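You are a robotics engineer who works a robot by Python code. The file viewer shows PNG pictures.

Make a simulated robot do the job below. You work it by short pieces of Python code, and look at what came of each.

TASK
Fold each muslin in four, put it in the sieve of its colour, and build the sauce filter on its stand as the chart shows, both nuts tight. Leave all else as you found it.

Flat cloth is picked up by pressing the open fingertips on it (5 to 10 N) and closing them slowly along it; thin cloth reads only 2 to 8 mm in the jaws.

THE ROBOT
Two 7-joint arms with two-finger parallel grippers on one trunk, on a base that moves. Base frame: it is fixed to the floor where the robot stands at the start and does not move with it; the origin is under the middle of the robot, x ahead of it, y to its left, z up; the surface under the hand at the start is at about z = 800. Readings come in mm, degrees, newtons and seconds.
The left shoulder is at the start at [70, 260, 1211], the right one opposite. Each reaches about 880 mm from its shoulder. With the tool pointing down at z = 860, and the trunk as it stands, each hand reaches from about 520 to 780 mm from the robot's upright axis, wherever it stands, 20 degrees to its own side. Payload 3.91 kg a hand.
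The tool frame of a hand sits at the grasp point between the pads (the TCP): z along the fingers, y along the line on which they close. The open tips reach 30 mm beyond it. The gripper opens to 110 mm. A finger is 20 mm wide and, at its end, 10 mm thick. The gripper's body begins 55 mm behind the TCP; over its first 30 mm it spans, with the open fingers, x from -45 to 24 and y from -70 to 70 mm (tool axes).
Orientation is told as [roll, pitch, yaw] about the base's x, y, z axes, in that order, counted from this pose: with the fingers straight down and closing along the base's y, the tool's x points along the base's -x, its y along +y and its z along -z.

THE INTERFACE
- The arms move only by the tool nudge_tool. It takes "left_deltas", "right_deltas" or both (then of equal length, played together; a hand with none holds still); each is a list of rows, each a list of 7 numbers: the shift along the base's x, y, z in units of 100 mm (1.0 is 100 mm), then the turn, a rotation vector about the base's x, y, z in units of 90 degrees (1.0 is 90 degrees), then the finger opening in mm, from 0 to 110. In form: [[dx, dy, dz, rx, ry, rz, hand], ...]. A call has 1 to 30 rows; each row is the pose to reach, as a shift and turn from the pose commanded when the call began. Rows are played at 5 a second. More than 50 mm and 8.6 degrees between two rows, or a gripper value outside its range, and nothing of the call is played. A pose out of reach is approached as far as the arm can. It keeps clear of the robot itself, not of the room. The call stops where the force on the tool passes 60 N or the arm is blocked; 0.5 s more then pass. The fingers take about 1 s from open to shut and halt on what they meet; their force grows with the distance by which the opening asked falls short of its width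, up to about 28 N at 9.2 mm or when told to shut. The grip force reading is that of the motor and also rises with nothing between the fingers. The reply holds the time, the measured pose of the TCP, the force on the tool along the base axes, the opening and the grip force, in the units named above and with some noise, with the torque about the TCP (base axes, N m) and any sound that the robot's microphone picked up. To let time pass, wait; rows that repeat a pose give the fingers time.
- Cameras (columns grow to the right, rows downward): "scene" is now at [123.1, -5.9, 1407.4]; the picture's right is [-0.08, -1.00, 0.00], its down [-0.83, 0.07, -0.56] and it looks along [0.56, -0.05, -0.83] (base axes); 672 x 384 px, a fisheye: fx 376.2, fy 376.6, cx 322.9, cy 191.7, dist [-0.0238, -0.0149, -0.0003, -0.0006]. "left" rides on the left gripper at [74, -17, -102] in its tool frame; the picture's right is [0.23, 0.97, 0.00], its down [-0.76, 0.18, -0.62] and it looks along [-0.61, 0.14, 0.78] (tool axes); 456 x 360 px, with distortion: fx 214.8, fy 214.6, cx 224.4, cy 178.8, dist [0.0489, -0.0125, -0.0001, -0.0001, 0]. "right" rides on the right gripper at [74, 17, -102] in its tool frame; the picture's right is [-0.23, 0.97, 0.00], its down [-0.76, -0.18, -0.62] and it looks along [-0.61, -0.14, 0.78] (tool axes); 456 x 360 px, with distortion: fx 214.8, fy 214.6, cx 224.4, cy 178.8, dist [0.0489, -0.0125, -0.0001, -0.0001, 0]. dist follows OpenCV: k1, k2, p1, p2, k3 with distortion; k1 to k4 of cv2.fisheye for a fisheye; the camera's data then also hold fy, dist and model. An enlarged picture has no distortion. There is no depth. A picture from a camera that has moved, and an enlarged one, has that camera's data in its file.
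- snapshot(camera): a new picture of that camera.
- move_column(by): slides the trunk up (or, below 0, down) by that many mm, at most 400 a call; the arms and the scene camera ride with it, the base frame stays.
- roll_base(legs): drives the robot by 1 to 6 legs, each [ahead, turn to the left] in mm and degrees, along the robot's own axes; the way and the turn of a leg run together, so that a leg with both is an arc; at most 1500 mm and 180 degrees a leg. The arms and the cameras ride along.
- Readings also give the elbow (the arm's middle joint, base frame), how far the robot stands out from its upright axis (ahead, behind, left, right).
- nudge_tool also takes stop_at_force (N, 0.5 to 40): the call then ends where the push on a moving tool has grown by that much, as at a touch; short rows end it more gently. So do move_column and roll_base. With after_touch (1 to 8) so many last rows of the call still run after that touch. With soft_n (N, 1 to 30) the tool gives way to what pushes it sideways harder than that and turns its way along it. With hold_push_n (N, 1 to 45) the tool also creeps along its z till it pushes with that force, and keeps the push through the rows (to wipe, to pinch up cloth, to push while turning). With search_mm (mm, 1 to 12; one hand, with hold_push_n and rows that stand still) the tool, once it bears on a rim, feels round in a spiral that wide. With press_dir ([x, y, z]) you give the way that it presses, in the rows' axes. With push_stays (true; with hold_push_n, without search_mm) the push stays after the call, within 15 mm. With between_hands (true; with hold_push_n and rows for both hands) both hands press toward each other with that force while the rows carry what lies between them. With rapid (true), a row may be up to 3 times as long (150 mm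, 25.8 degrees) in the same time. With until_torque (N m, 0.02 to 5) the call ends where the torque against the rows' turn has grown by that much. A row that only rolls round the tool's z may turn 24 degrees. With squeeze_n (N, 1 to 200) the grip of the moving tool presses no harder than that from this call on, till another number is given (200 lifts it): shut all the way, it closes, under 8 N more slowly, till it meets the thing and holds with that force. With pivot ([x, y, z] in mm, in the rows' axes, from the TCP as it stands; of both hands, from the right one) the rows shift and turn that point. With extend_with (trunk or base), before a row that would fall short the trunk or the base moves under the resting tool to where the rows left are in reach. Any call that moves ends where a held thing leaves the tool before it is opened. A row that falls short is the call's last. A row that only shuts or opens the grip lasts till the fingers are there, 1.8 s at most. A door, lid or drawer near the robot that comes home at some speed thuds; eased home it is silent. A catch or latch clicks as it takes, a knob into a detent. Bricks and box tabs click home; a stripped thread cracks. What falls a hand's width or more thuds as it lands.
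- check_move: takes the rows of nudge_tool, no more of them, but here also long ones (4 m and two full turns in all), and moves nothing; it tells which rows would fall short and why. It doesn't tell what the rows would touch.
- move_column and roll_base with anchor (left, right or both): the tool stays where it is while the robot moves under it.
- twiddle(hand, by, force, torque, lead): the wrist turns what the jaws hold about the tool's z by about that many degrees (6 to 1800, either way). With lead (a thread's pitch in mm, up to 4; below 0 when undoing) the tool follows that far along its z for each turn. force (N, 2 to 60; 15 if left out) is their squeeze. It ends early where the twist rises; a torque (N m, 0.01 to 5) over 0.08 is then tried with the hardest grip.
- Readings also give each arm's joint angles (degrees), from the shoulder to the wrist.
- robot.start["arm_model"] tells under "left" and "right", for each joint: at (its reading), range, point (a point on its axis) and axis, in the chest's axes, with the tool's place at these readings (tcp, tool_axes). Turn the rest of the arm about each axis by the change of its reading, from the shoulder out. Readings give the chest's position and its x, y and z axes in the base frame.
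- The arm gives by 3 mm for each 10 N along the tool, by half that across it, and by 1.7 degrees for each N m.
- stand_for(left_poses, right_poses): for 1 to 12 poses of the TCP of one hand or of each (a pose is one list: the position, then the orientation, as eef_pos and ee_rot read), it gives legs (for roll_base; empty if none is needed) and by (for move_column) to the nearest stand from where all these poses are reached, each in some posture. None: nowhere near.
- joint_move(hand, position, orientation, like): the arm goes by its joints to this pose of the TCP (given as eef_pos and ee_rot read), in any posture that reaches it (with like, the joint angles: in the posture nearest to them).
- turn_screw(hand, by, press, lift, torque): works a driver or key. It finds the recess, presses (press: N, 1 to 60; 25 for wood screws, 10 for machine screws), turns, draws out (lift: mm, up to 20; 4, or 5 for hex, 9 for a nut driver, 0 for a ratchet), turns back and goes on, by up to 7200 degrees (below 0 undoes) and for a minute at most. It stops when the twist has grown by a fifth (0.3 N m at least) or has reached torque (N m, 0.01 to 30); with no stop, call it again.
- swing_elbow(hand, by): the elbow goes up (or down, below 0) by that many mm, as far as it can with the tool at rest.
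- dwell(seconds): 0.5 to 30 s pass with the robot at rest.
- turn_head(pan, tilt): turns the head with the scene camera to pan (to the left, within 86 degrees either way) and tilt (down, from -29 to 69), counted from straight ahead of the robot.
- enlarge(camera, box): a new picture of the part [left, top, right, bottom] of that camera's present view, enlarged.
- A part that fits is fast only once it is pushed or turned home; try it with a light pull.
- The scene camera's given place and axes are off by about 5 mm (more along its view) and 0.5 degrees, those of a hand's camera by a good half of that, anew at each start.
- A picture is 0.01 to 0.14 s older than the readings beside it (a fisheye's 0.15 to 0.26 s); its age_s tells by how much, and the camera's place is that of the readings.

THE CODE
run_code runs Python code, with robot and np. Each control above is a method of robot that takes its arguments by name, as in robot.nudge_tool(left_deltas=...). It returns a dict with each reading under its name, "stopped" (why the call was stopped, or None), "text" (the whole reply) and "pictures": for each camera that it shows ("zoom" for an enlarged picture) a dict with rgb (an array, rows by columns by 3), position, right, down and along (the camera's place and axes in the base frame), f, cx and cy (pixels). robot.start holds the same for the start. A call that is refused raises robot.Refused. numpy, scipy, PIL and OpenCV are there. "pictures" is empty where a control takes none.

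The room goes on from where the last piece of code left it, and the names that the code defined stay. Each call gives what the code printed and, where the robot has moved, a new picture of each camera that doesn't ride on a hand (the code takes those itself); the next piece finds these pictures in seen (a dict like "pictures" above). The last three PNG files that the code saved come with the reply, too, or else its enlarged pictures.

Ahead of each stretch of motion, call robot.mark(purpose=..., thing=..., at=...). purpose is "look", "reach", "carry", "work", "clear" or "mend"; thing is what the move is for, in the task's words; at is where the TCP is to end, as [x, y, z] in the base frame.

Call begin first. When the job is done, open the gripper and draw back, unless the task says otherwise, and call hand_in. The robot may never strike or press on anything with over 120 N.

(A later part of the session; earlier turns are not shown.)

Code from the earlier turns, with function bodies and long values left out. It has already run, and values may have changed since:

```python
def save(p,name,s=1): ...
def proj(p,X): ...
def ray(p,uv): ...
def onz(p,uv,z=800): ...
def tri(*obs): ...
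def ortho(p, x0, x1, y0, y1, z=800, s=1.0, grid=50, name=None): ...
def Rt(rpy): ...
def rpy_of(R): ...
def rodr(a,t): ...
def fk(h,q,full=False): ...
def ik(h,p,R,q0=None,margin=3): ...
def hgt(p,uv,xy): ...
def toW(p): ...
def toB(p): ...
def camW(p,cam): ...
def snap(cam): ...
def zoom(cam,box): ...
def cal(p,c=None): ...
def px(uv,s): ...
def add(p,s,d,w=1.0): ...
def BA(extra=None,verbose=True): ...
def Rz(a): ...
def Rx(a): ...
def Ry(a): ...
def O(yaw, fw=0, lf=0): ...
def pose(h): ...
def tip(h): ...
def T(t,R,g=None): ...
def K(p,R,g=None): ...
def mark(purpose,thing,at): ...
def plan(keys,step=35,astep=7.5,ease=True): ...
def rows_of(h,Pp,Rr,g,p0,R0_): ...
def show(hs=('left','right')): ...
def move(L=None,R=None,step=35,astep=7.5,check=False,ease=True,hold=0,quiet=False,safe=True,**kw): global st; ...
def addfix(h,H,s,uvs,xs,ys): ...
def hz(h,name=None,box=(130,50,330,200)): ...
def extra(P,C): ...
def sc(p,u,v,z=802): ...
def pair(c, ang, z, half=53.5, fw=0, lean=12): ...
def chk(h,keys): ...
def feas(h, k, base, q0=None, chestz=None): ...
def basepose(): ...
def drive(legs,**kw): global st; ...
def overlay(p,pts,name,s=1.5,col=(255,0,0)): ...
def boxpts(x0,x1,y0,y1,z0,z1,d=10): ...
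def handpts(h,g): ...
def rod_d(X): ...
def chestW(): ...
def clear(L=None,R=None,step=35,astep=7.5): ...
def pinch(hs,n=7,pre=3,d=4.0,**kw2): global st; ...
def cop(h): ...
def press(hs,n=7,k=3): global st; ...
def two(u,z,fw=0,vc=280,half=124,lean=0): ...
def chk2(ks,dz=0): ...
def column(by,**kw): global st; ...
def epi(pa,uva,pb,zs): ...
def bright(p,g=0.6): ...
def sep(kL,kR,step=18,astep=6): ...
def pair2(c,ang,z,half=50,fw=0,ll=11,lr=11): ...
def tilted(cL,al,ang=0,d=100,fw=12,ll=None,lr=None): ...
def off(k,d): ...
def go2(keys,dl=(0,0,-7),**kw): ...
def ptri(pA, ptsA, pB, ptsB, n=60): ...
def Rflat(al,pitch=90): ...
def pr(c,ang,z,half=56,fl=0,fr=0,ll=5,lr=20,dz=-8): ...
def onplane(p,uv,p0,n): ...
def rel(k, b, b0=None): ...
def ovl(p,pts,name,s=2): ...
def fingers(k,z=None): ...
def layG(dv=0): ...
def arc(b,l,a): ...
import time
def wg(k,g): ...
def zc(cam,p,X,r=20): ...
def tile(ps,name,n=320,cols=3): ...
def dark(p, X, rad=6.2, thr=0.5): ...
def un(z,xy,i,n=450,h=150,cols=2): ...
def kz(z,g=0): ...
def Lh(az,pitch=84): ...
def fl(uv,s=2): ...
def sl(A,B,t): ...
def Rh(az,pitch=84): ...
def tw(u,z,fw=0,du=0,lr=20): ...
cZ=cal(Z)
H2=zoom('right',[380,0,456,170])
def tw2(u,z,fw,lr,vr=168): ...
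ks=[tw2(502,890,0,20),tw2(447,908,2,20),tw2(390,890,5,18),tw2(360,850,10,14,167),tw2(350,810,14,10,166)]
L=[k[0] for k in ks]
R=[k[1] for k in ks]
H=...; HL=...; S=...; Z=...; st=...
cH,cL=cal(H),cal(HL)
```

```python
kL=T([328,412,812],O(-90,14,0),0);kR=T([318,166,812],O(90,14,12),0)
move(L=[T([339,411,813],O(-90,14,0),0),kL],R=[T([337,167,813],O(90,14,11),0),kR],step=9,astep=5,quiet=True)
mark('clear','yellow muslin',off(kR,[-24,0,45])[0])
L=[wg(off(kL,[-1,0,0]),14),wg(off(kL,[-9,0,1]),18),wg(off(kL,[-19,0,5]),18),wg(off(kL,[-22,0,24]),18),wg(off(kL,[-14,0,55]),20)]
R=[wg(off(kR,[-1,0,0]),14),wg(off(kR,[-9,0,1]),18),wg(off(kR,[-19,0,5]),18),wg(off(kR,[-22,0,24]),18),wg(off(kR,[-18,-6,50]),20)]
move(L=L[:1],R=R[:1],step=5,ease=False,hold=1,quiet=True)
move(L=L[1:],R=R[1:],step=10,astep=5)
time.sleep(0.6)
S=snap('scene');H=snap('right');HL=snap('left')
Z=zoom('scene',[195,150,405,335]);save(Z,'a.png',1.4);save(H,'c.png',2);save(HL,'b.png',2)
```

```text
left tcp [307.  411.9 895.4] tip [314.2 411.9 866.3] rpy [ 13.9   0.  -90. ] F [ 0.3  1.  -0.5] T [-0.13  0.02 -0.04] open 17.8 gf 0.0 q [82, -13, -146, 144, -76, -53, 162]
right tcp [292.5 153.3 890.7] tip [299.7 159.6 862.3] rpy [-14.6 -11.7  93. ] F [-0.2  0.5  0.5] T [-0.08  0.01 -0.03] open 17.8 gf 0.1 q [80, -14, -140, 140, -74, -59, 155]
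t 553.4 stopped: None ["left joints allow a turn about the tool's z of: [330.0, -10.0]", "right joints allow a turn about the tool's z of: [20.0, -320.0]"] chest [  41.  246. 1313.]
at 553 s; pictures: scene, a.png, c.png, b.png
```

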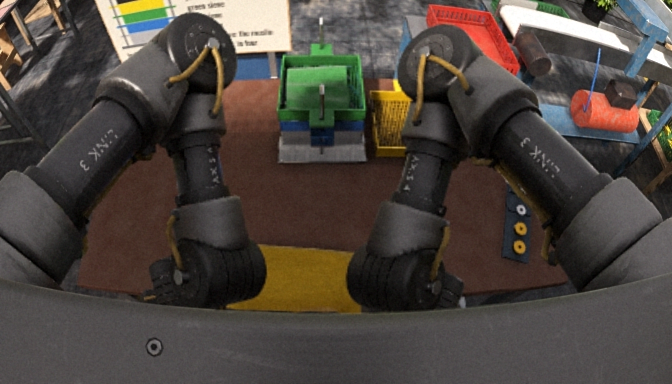

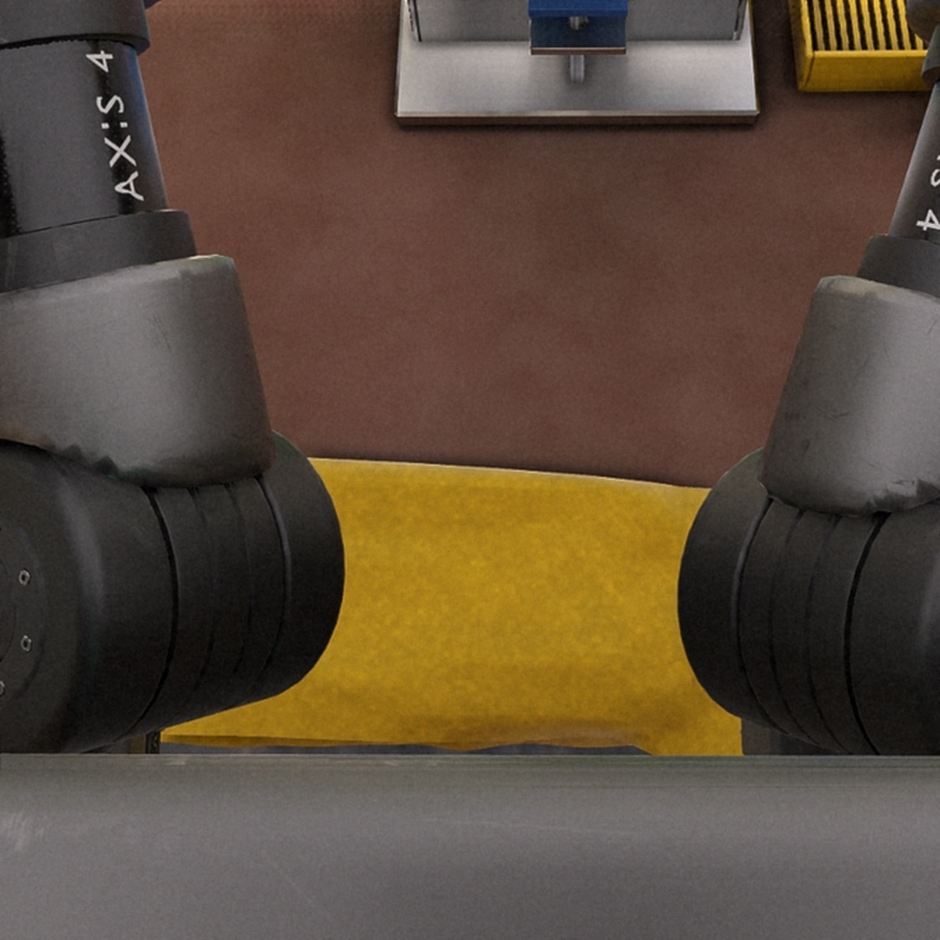

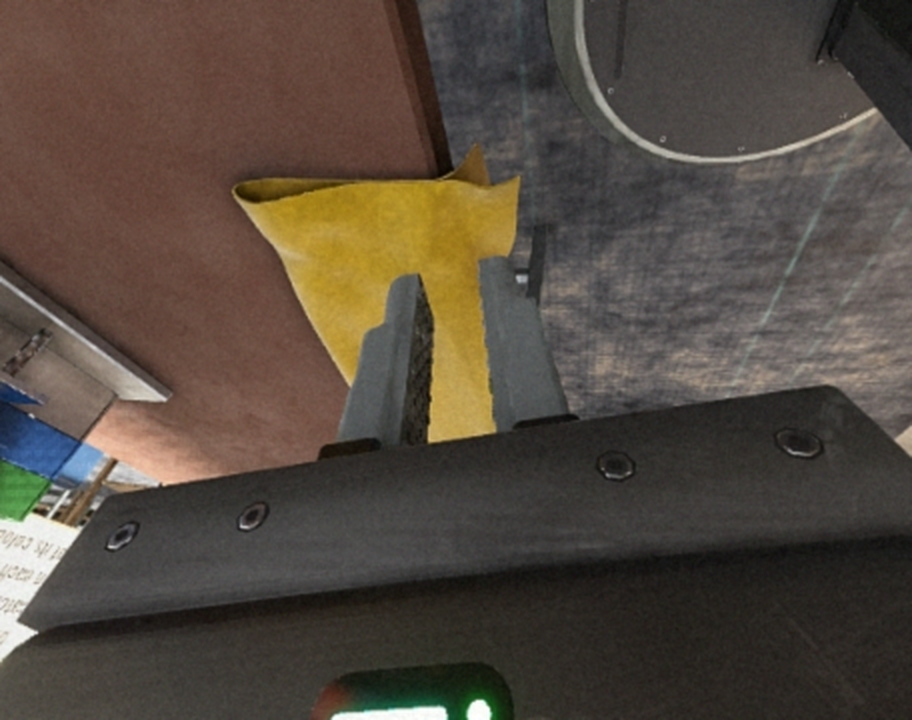

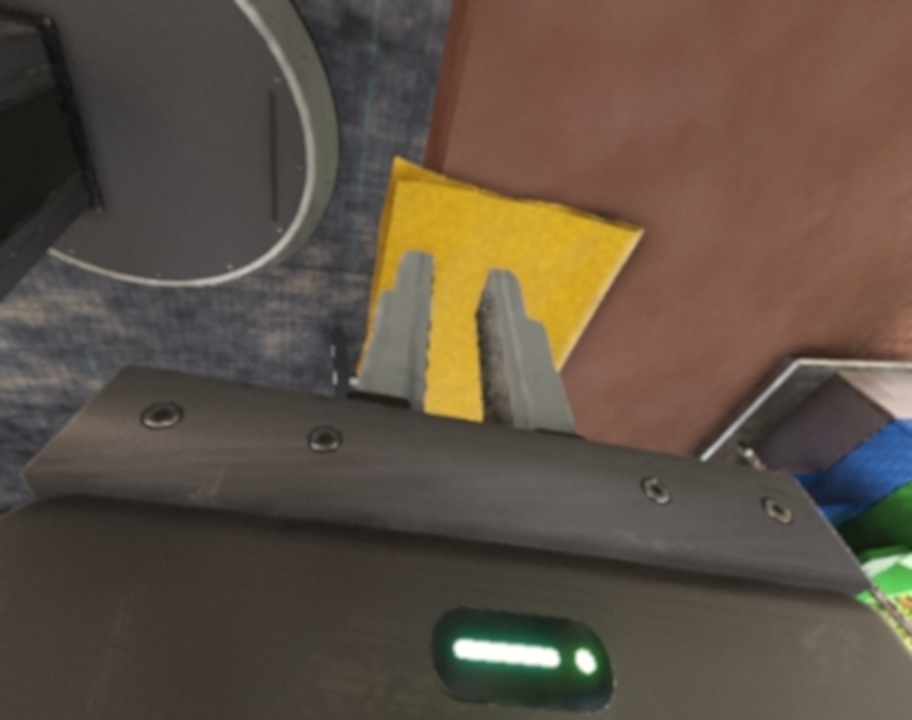

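```python
RF=Rflat(60,89)
R=[T([287,124,865],O(35,0,35),26),T([277,115,832],Rz(-10)@O(0,0,68),32),T([276,118,800],RF,36)]
L=[T([365,340,885],O(-120,8),24),T([400,250,880],O(-150,3,2),30),T([408,166,850],O(-180,0,4),36)]
clear(L=L,R=R)
if move(L=L,R=R,check=True):
    mark('reach','yellow muslin',R[-1][0])
    move(L=L,R=R)
    time.sleep(0.6)
    S=snap('scene');H=snap('right');HL=snap('left')
    save(H,'c.png',2);save(HL,'b.png',2)
    Z1=zoom('right',[175,70,295,170]);save(Z1,'a.png',2)
```

```text
left rod-hand 147 (row 20) rod-arm 214 (row 20) zmin 848 ikerr 5.4 [  85.  -21. -122.   87.  -64.   -2.   19.]
right rod-hand 308 (row 1) rod-arm 267 (row 0) zmin 729 ikerr 0.0 [  5.  45. -98.  92.  43.  34. 118.]
21 rows: every row is in reach
left tcp [408.1 164.  880.8] tip [408.1 165.9 850.9] rpy [  -3.6    0.  -180. ] F [ 0.3  1.3 -0.3] T [-0.17  0.04 -0.01] open 34.9 gf 0.1 q [83, -20, -119, 87, -66, -4, 18]
right tcp [260.6  91.9 800.2] tip [275.4 118.  799.8] rpy [ 89.3  -0.3 -29.6] F [0.4 3.3 1.7] T [-0.2   0.11 -0.18] open 35.9 gf 0.1 q [5, 45, -97, 92, 43, 34, 118]
t 558.0 stopped: None ["left joints allow a turn about the tool's z of: [190.0, -160.0]", "right joints allow a turn about the tool's z of: [60.0, -300.0]"] chest [  41.  245. 1312.]
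at 558 s; pictures: scene, c.png, b.png, a.png
```

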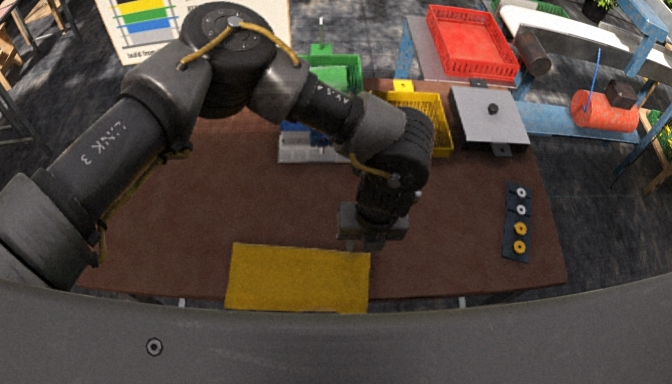

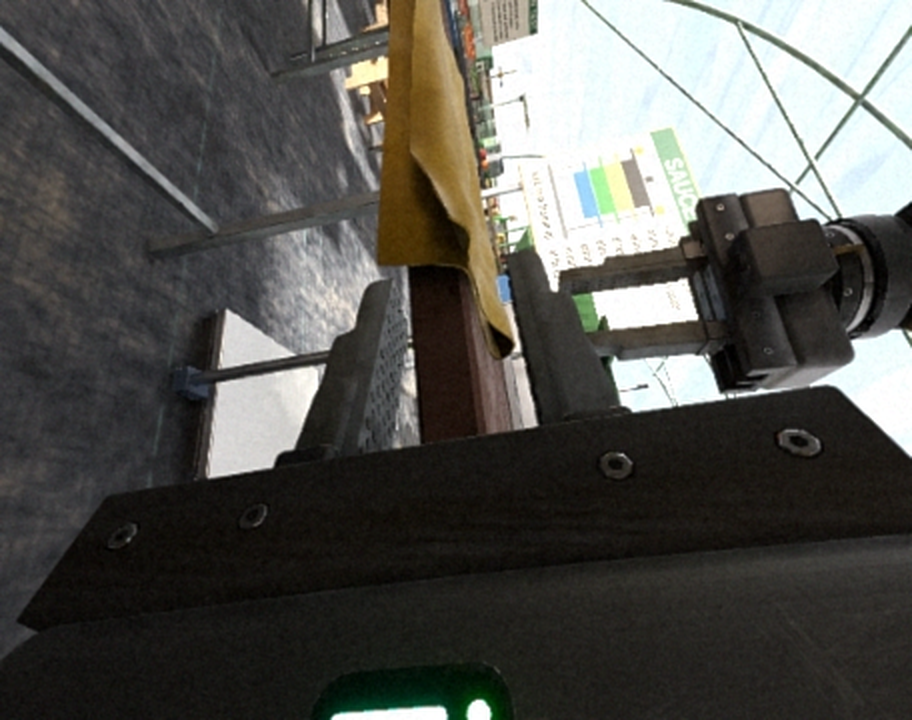

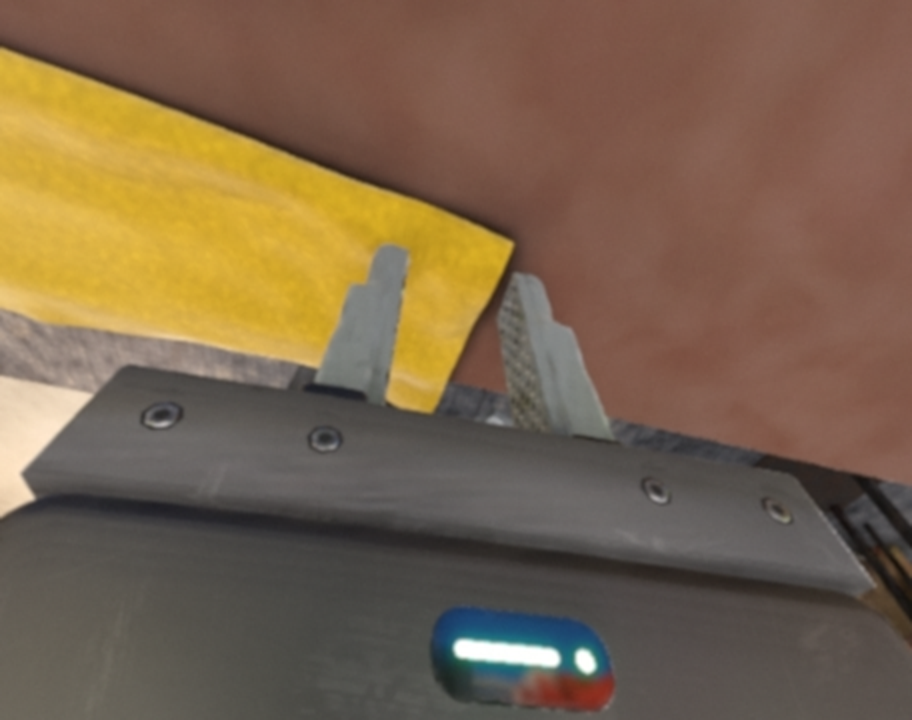

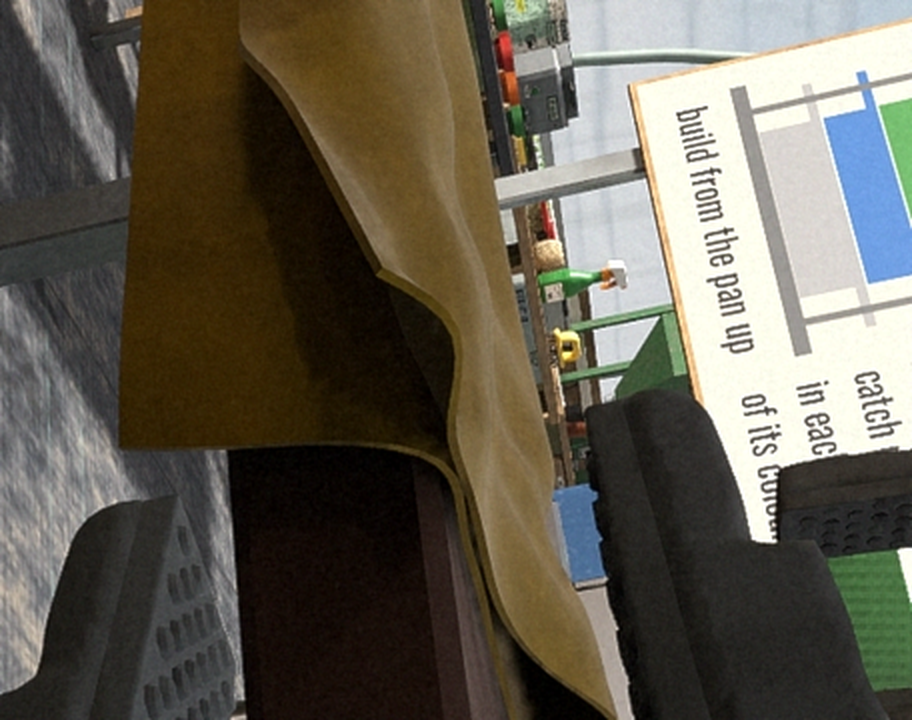

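```python
def repose(p,h,pos,Rn):
    p0,R0=pose(h);q=dict(p);M=Rn@R0.T
    q['position']=M@(np.array(p['position'])-p0)+pos
    for k in ('right','down','along'): q[k]=M@np.array(p[k])
    return q
Hp=cal(repose(H,'right',np.array([292.5,153.3,890.7]),Rt([-14.6,-11.7,93.0])))
print(rpy_of(Rt([-14.6,-11.7,93.0])))
cR=cal(Z1)
print('lower',tri((Hp,px((476,144),2)),(cR,px((120,448),2))))
print('upper',tri((Hp,px((521,175),2)),(cR,px((378,273),2))))
print('lower edge',ptri(Hp,[px(p_,2) for p_ in [(466,158),(455,171),(440,178)]],cR,[px(p_,2) for p_ in [(120,448),(250,447),(350,446),(410,452),(450,475),(470,530)]]))
print('upper edge',ptri(Hp,[px(p_,2) for p_ in [(505,181),(488,186),(465,181),(440,179)]],cR,[px(p_,2) for p_ in [(378,273),(420,295),(450,325),(457,370),(450,430),(470,510)]]))
print('fold',tri((Hp,px((233,191),2)),(cal(HL),px((514,243),2))))
for uv in [(514,243),(490,295),(470,335),(450,375),(410,195),(200,120)]: print(uv,onz(cal(HL),px(uv,2),808).round(1),onz(cal(HL),px(uv,2),803).round(1))
Z=zoom('scene',[210,215,390,320]);save(Z,'a.png',1.4)
for uv in [(228,449),(420,470),(437,470)]: print(onplane(cR,px(uv,2),[315,0,0],[1,0,0]).round(1))
```

```text
[-14.6 -11.7  93. ]
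lower (array([308.8, 159.2, 762.1]), [0.6, 0.6])
upper (array([283.4, 155.8, 800.3]), [0.6, 0.6])
lower edge [[306.6 150.7 791.6   0.3]
 [313.  155.8 790.7   0.8]
 [322.9 163.2 782.9   0. ]]
upper edge [[289.2 156.5 803.2   0. ]
 [295.6 156.1 806.2   0. ]
 [305.  153.6 804.9   0. ]
 [315.7 152.5 803.3   0. ]]
fold (array([410.9, 143.8, 810.2]), [0.8, 0.8])
(514, 243) [410.4 142.6 808. ] [408.4 141.7 803. ]
(490, 295) [383.3 145.3 808. ] [380.6 144.4 803. ]
(470, 335) [358.6 148.4 808. ] [355.2 147.7 803. ]
(450, 375) [329.9 152.  808. ] [325.7 151.4 803. ]
(410, 195) [419.  189.9 808. ] [417.3 190.3 803. ]
(200, 120) [425.4 271.3 808. ] [423.9 274.  803. ]
[315.  159.6 774.4]
[315.  150.8 798.6]
[315.  150.3 800.7]
at 558 s; pictures: a.png
```

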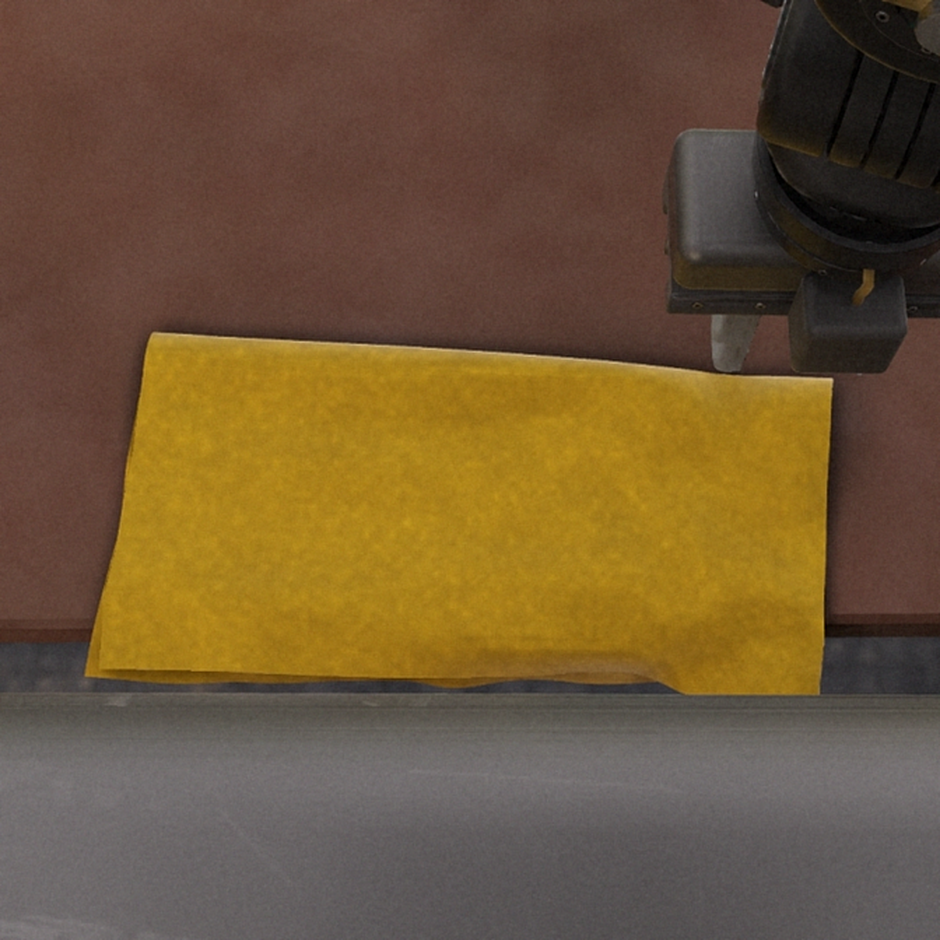

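```python
RLp=Rz(-6)@O(-180,0,4);cp=np.array([400.5,160.2,801])
mark('reach','yellow muslin',cp+[0,0,30])
move(L=[T(cp+[0,0,7],RLp,36)],step=16,quiet=True)
mark('work','yellow muslin',cp+[17,0,33])
pinch(['left'],n=8)
time.sleep(0.3)
ZL=zoom('left',[180,90,290,180]);save(ZL,'b.png',2)
if st['left_opening']>4:
    t0=tip('left')
    move(L=[T([t0[0]+3,t0[1],806],RLp,0),T([t0[0]+17,t0[1]-1,807],RLp,0)],step=6)
    time.sleep(0.6)
    H=snap('right');HL=snap('left');S=snap('scene');Z1=zoom('right',[175,70,295,170]);save(Z1,'a.png',2)
    Z=zoom('scene',[310,225,400,315]);save(Z,'c.png',1.3)
```

```text
left tcp [399.7 158.7 831.3] tip [399.8 160.8 801.4] rpy [ -4.2  -0.1 173.9] F [ 0.2  2.  10.2] T [-0.03  0.12 -0.02] open 3.4 gf 8.9 q [74, -20, -119, 78, -69, -10, 5]
t 566.7 stopped: None ["left joints allow a turn about the tool's z of: [180.0, -170.0]"] chest [  40.  245. 1313.]
at 567 s; pictures: scene, b.png
```

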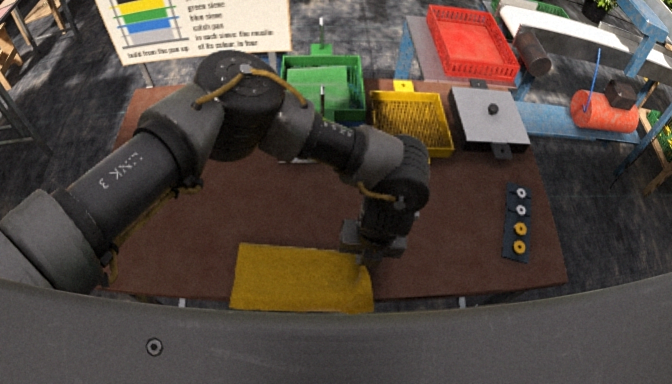

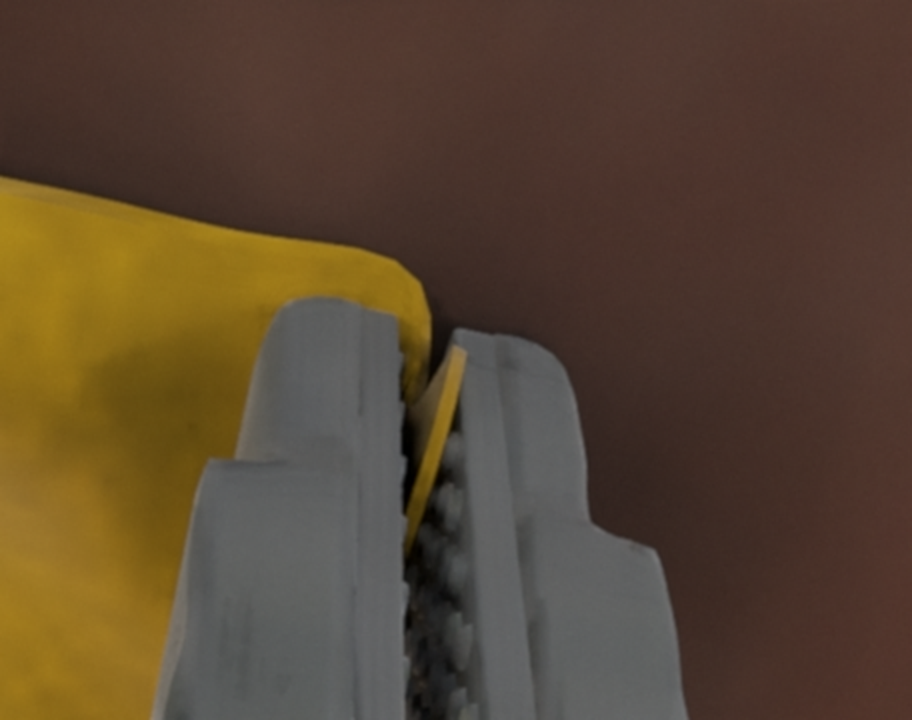

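```python
st=robot.dwell(seconds=0.5);show()
H=snap('right');Z1=zoom('right',[215,120,315,200]);save(Z1,'a.png',2)
S=snap('scene');Z=zoom('scene',[325,230,405,310]);save(Z,'c.png',1.3)
ZL=zoom('left',[180,90,290,180]);save(ZL,'b.png',2)
```

```text
left tcp [399.6 158.8 831.3] tip [399.8 160.9 801.4] rpy [ -4.2  -0.1 173.9] F [0.5 1.8 8.7] T [-0.01  0.07 -0.03] open 3.4 gf 9.3 q [74, -20, -119, 78, -69, -10, 5]
right tcp [260.7  92.2 800.4] tip [275.5 118.2 800. ] rpy [ 89.2  -0.3 -29.6] F [0.8 2.9 1.9] T [-0.21  0.13 -0.12] open 35.9 gf 0.2 q [5, 45, -97, 92, 42, 34, 118]
t 567.2 stopped: None [] chest [  40.  245. 1313.]
at 567 s; pictures: scene, a.png, c.png, b.png
```

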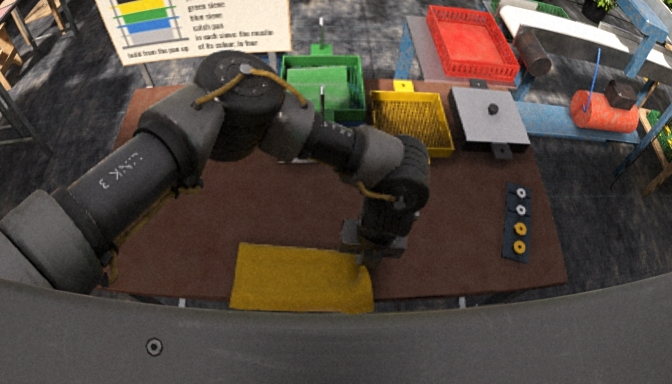

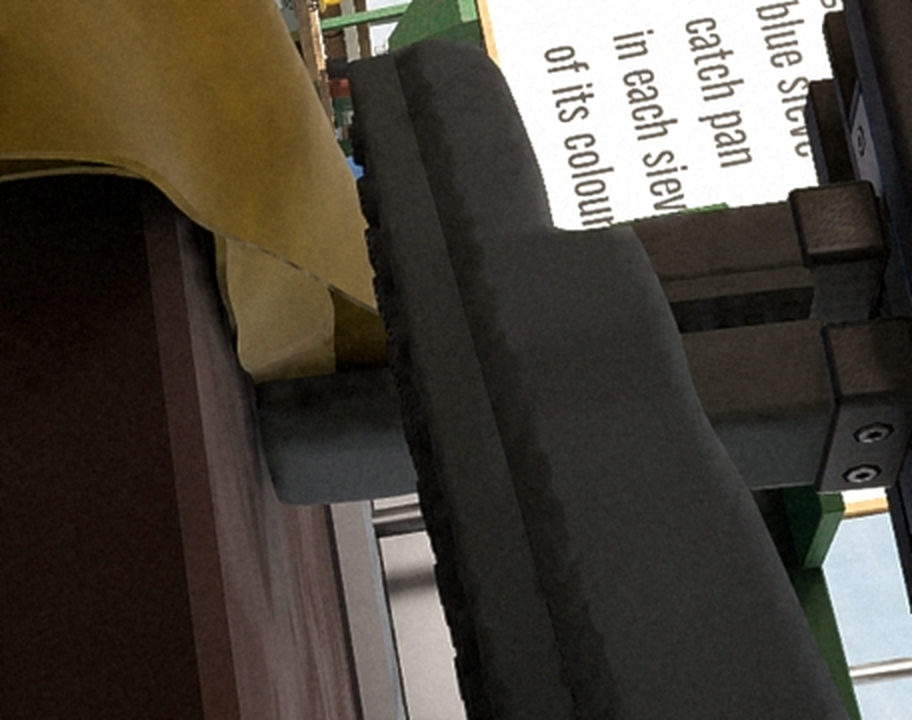

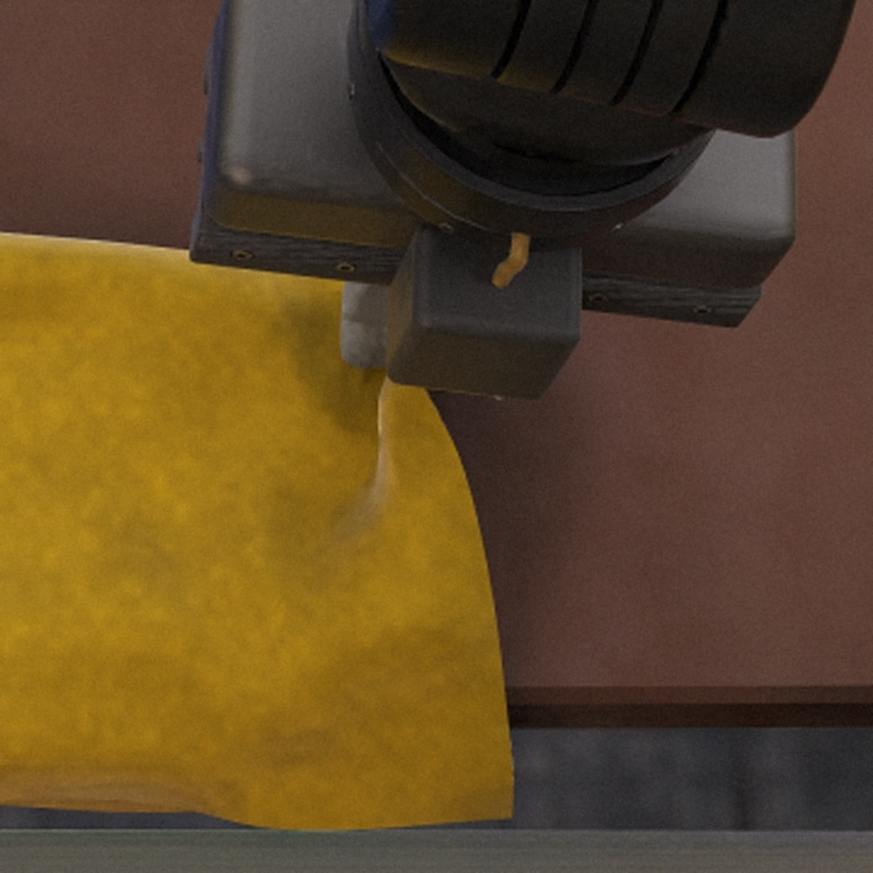

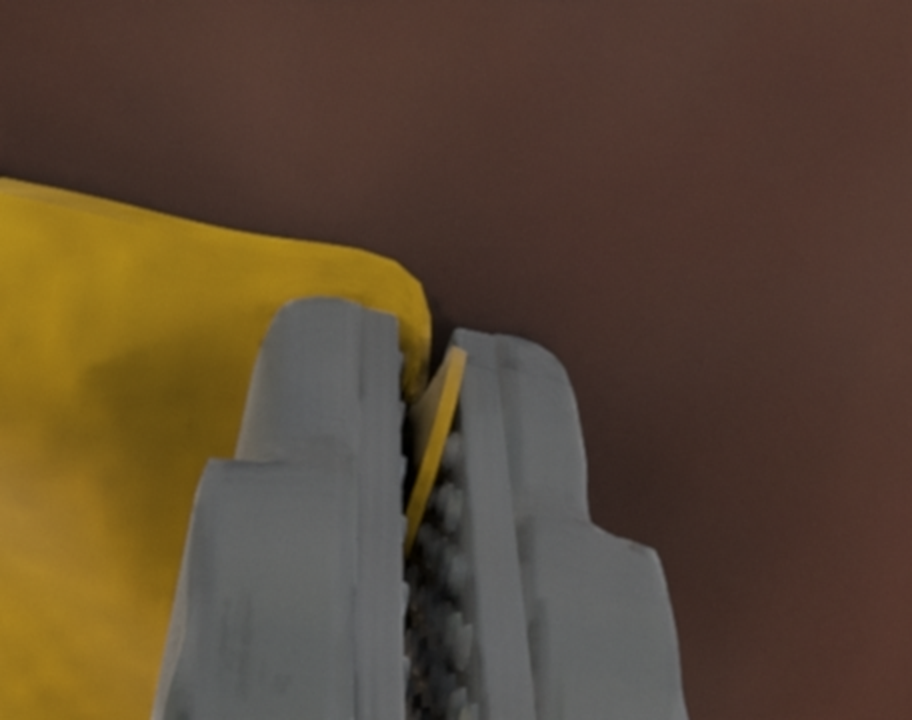

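```python
Z1=zoom('right',[175,70,295,170]);save(Z1,'a.png',2)
print(onz(cal(Z),px((513,819),1.3),790),onz(cal(Z),px((513,819),1.3),775))
```

```text
[296.0048032  141.50783458 790.        ] [299.08777169 139.41150499 775.        ]
at 567 s; pictures: a.png
```

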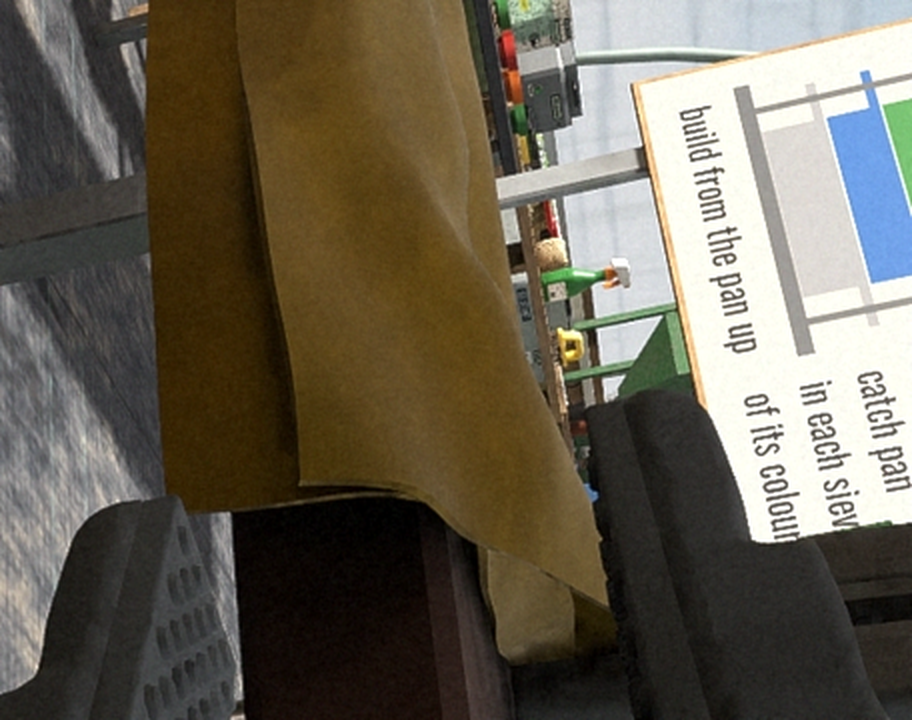

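```python
t0=tip('left')
move(L=[T([t0[0]+1,t0[1],805],RLp,0),T([t0[0]+11,t0[1]-1,806],RLp,0)],step=5)
time.sleep(0.6)
H=snap('right');HL=snap('left');S=snap('scene');Z1=zoom('right',[175,70,295,170]);save(Z1,'a.png',2)
Z=zoom('scene',[325,230,405,310]);save(Z,'c.png',1.3)
ZL=zoom('left',[180,90,290,180]);save(ZL,'b.png',2)
```

```text
left tcp [411.5 157.2 833.1] tip [411.7 159.3 803.2] rpy [ -4.1  -0.1 174. ] F [ 0.2  1.  -0.2] T [-0.12  0.02 -0.02] open 3.4 gf 9.4 q [74, -20, -119, 76, -68, -9, 4]
t 568.4 stopped: None ["left joints allow a turn about the tool's z of: [180.0, -170.0]"] chest [  41.  245. 1313.]
at 569 s; pictures: scene, a.png, c.png, b.png
```

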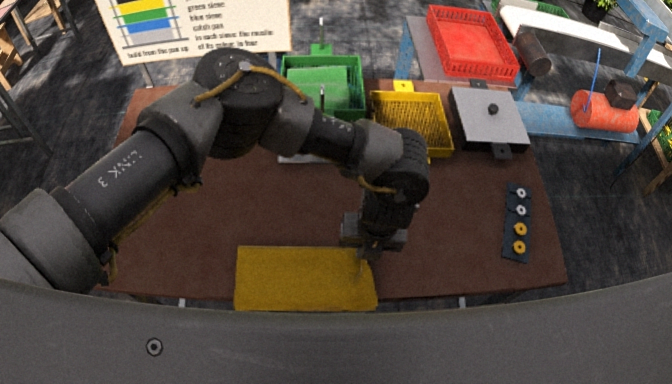

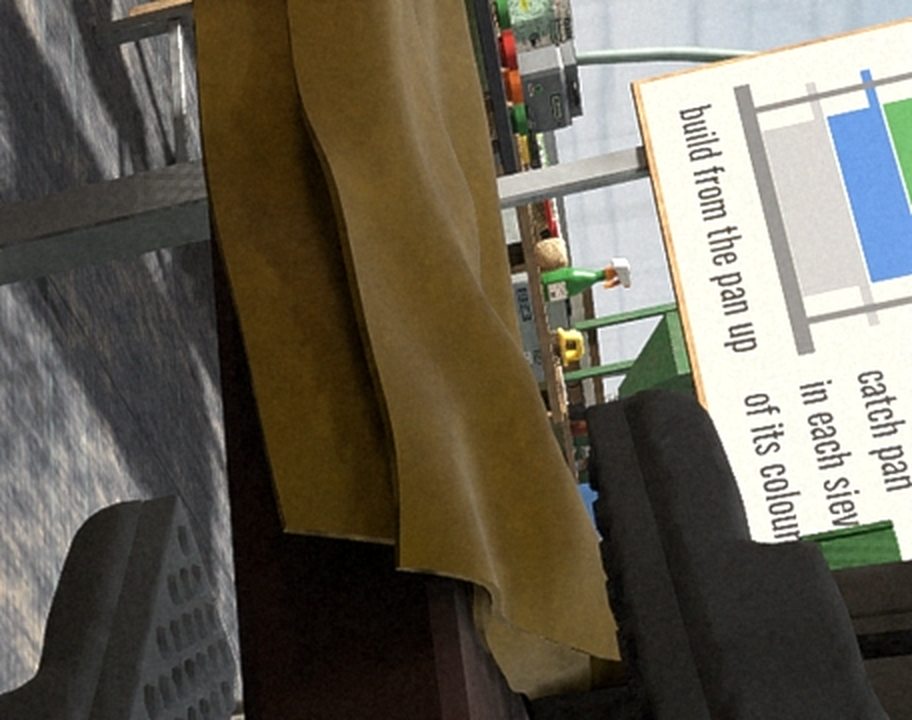

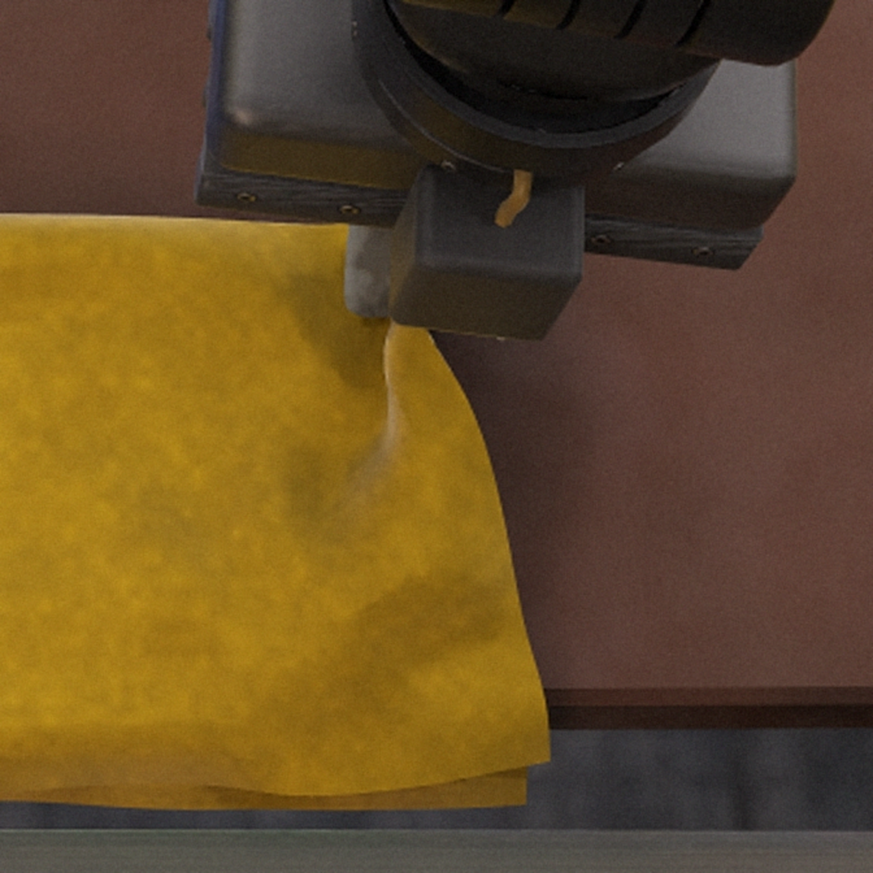

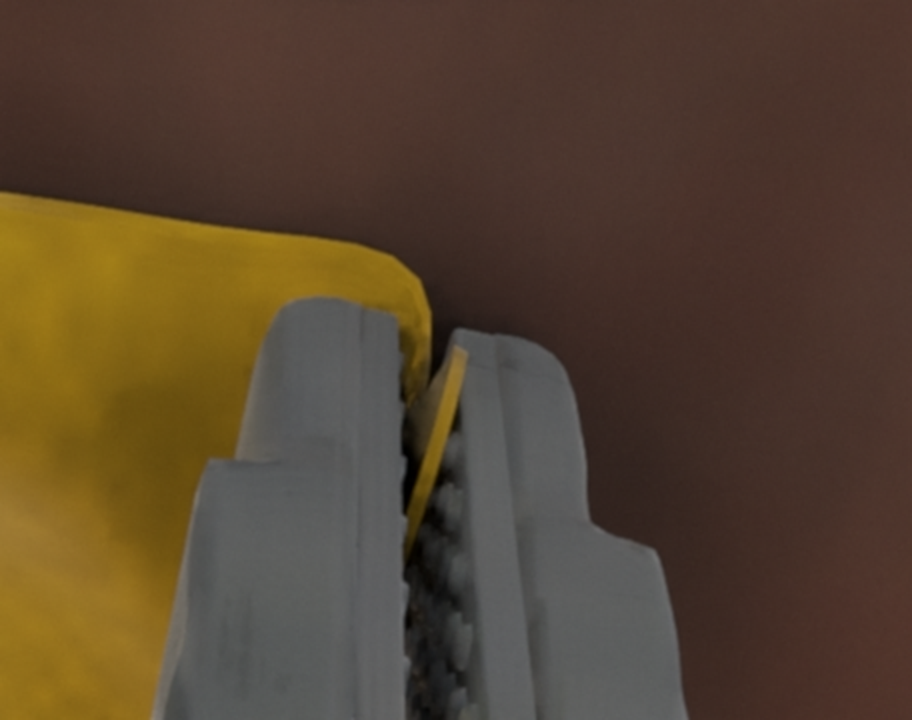

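```python
cZ,cR=cal(Z),cal(Z1)
U,e=tri((cZ,px((550,762),1.3)),(cR,px((398,569),2)));print('upper',U,e)
Lo,e=tri((cZ,px((527,804),1.3)),(cR,px((285,531),2)));print('lower',Lo,e)
print('upper hem',ptri(cZ,[px(p_,1.3) for p_ in [(500,770),(450,780),(400,790),(350,796),(300,796)]],cR,[px(p_,2) for p_ in [(398,569),(396,470),(375,370),(350,270),(328,170),(300,100),(288,0)]]))
print('lower hem',ptri(cZ,[px(p_,1.3) for p_ in [(480,805),(430,806),(380,808),(330,809)]],cR,[px(p_,2) for p_ in [(285,531),(262,420),(238,320),(215,230),(203,130),(195,0)]]))
print('face',onz(cZ,px((600,728),1.3),796),onz(cZ,px((600,706),1.3),796),onz(cZ,px((600,689),1.3),801))
for al in (60,66,72):
    Rq=Rflat(al,89);k=T([303,165,792],Rq,40);X=handpts('right',40)@Rq.T+k[0];m=(X[:,2]>770)&(X[:,2]<803);print(al,'max u at table height',X[m,0].max().round(1),chk('right',[k]))
```

```text
upper [306.9 133.  795.5] [0.3, 0.3]
lower [300.7 136.9 784. ] [0.3, 0.3]
upper hem [[304.8 144.3 797.    0. ]
 [303.  154.9 796.4   0. ]
 [301.2 165.5 795.4   0. ]
 [300.3 176.1 794.5   0. ]
 [300.6 186.6 793.6   0. ]]
lower hem [[300.6 147.2 783.    0. ]
 [300.8 157.8 781.8   0. ]
 [300.7 168.4 780.4   0. ]
 [300.9 179.1 778.8   0. ]]
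face [313.63744164 122.06885912 796.        ] [318.2618726  121.64046707 796.        ] [320.64238313 122.15189935 801.        ]
60 max u at table height 311.5 every row is in reach
66 max u at table height 312.3 every row is in reach
72 max u at table height 322.4 every row is in reach
at 569 s; pictures: scene
```

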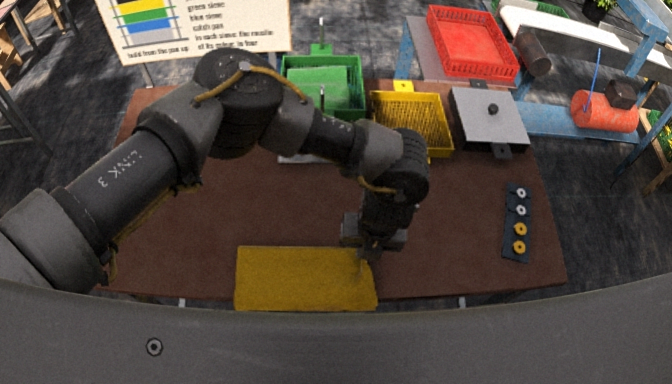

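```python
RF=Rflat(64,89)
R=[T([287,128,793],RF,36),T([303.3,163,792],RF,36)]
mark('reach','yellow muslin',R[-1][0])
move(R=R,step=11,astep=4)
time.sleep(0.4)
Z1=zoom('right',[165,70,295,190]);save(Z1,'a.png',2)
if abs(toW(st['right_wrist_force'])[0]-0.6)<2.5:
    move(R=[T([303.3,163,793.5],RF,22),T([302.8,163,795.5],RF,10),T([302.8,163,796.5],RF,0)],step=1.6,ease=False,hold=2)
    time.sleep(0.4)
    Z2=zoom('right',[165,70,295,190]);save(Z2,'b.png',2)
    S=snap('scene');Z=zoom('scene',[325,230,405,310]);save(Z,'c.png',1.3)
```

```text
right tcp [290.1 136.6 792.8] tip [303.4 163.5 792.3] rpy [ 89.1   0.3 -26.3] F [0.4 2.8 1. ] T [-0.13  0.07 -0.13] open 35.9 gf 0.1 q [11, 40, -98, 89, 38, 31, 119]
t 570.5 stopped: None ["right joints allow a turn about the tool's z of: [100.0, -310.0]"] chest [  41.  245. 1313.]
right tcp [288.4 135.9 798.5] tip [301.5 162.8 798.1] rpy [ 89.2  -0.3 -26. ] F [-2.2  3.2  7.5] T [-0.06 -0.08 -0.1 ] open 2.7 gf 28.2 q [11, 41, -98, 91, 38, 31, 118]
t 571.6 stopped: None ["right joints allow a turn about the tool's z of: [60.0, -300.0]"] chest [  40.  245. 1313.]
at 572 s; pictures: scene, a.png, b.png, c.png
```

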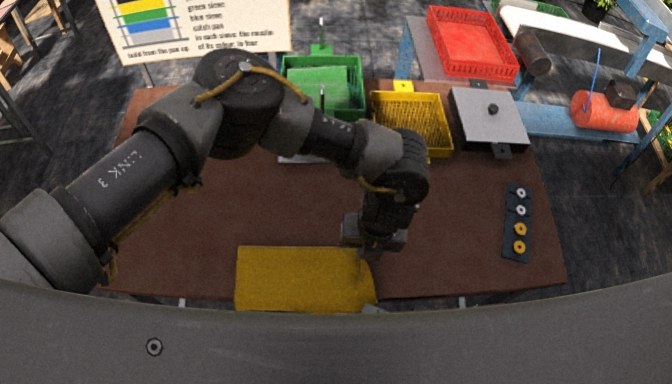

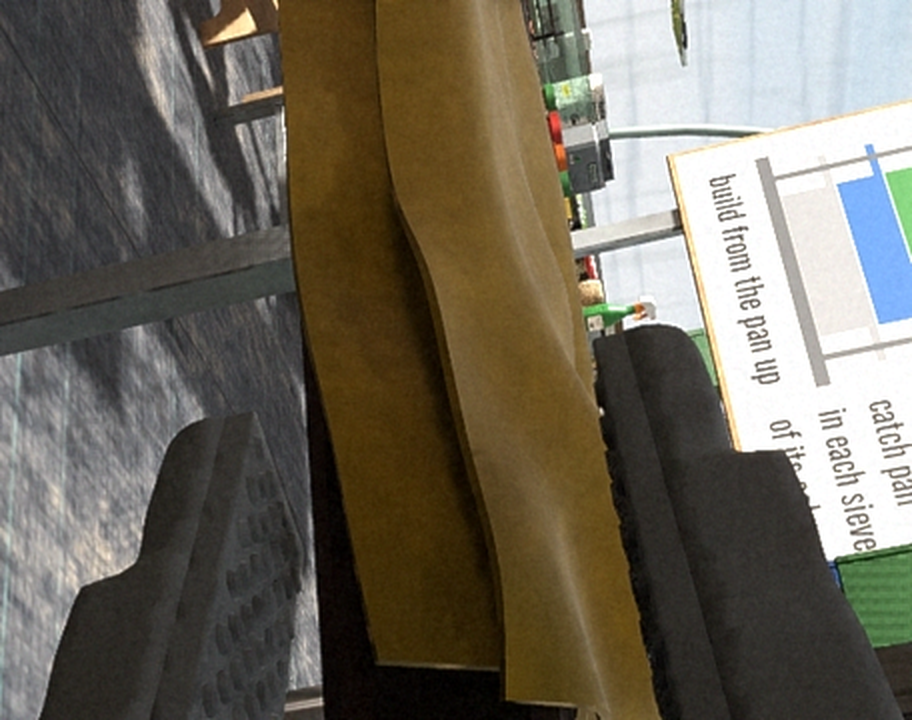

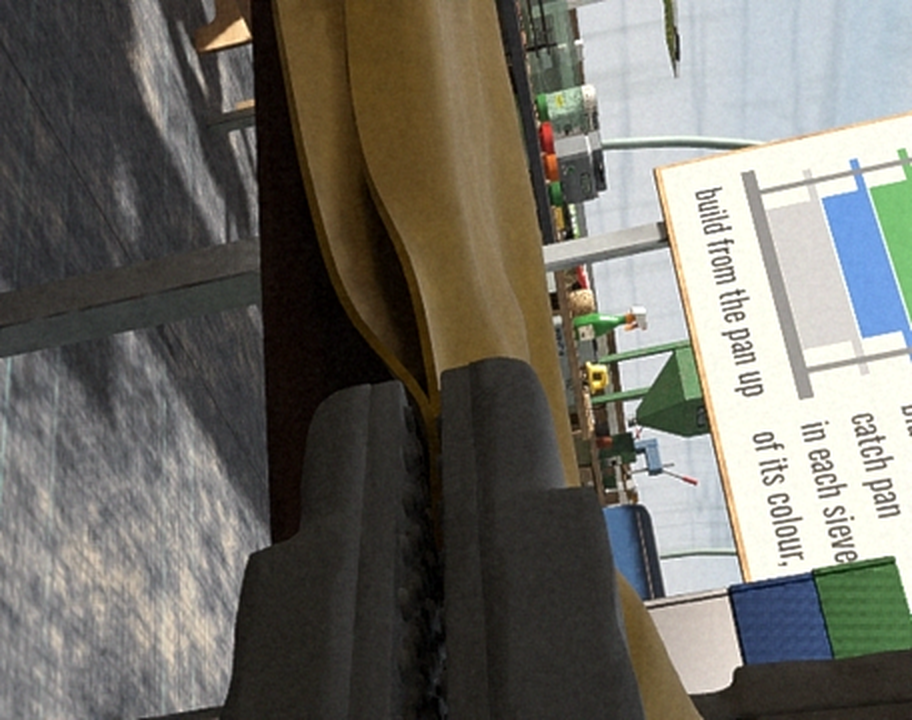

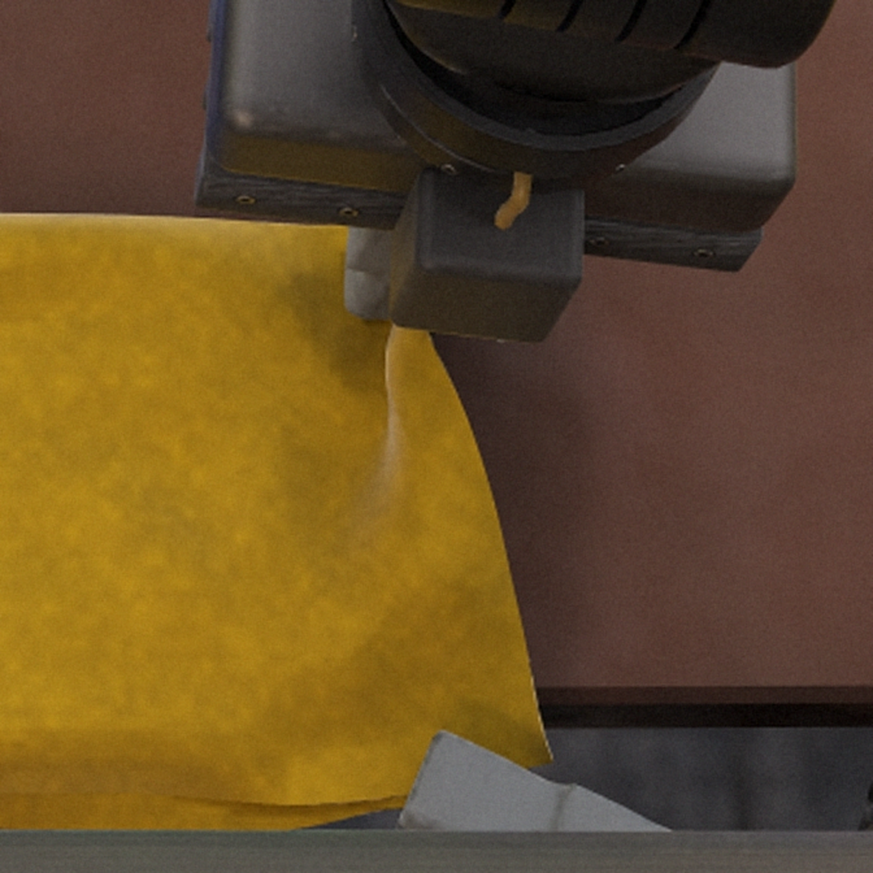

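```python
def p0g(k): return (wg(k[0],0),wg(k[1],0))
ks=[pr([358,166],-90,815,54.5,-4,-86,1,27,1),pr([365,178],-90,846,53.5,-5,-80,2,28,-1),pr([395,202],-72,910,53.5,-8,-62,3,28,-2),pr([435,225],-50,985,53.5,-8,-42,3,26,-3),pr([475,230],-26,1058,53.5,-4,-22,2,25,-3),pr([505,220],-3,1112,53.5,0,0,0,24,-2),pr([522,210],18,1135,53.5,0,0,0,24,-2)]
ks=[p0g(k) for k in ks];L=[k[0] for k in ks];R=[k[1] for k in ks]
print(rpy_of(R[0][1]).round(),rpy_of(L[0][1]).round())
sep(L,R,22,7);clear(L=L,R=R)
if move(L=L,R=R,check=True,step=22,astep=7):
    mark('carry','yellow muslin',R[-1][0])
    move(L=L,R=R,step=22,astep=7)
    time.sleep(0.8)
    S=snap('scene');H=snap('right');HL=snap('left')
    c3=proj(cal(S),[[522,210,1000]])[0];Z=zoom('scene',[c3[0]-100,max(c3[1]-100,0),c3[0]+100,c3[1]+100]);save(Z,'a.png',1.4);save(H,'c.png',2);save(HL,'b.png',2)
```

```text
[ 86.  -2. -27.] [  -4.   -1. -180.]
[109, 109, 107, 107, 107, 107, 107, 107, 107, 107, 107, 107, 107, 108, 108, 107, 105, 105, 106, 107, 107, 106, 106, 107]
left rod-hand 91 (row 6) rod-arm 185 (row 4) zmin 809 ikerr 0.0 [111.   4. -96. 100. -82.  20. 115.]
right rod-hand 165 (row 21) rod-arm 312 (row 10) zmin 739 ikerr 0.0 [ 111.   26. -106.  103.  -57.   29.   66.]
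24 rows: every row is in reach
left tcp [ 505.6  260.6 1163.4] tip [ 505.7  260.8 1133.4] rpy [  0.2   0.4 -71.9] F [ 0.   1.2 -0.2] T [-0.15  0.   -0.03] open 3.4 gf 9.0 q [118, 3, -107, 102, -69, 25, 118]
right tcp [ 543.2  147.5 1161. ] tip [ 539.6  159.2 1133.6] rpy [ -0.3 -24.1 107.7] F [0.1 0.4 0.2] T [-0.09  0.01 -0.03] open 2.5 gf 28.2 q [110, 27, -104, 103, -58, 28, 66]
t 577.0 stopped: None ["left joints allow a turn about the tool's z of: [300.0, -50.0]", "right joints allow a turn about the tool's z of: [110.0, -250.0]"] chest [  40.  245. 1314.]
at 578 s; pictures: scene, a.png, c.png, b.png
```

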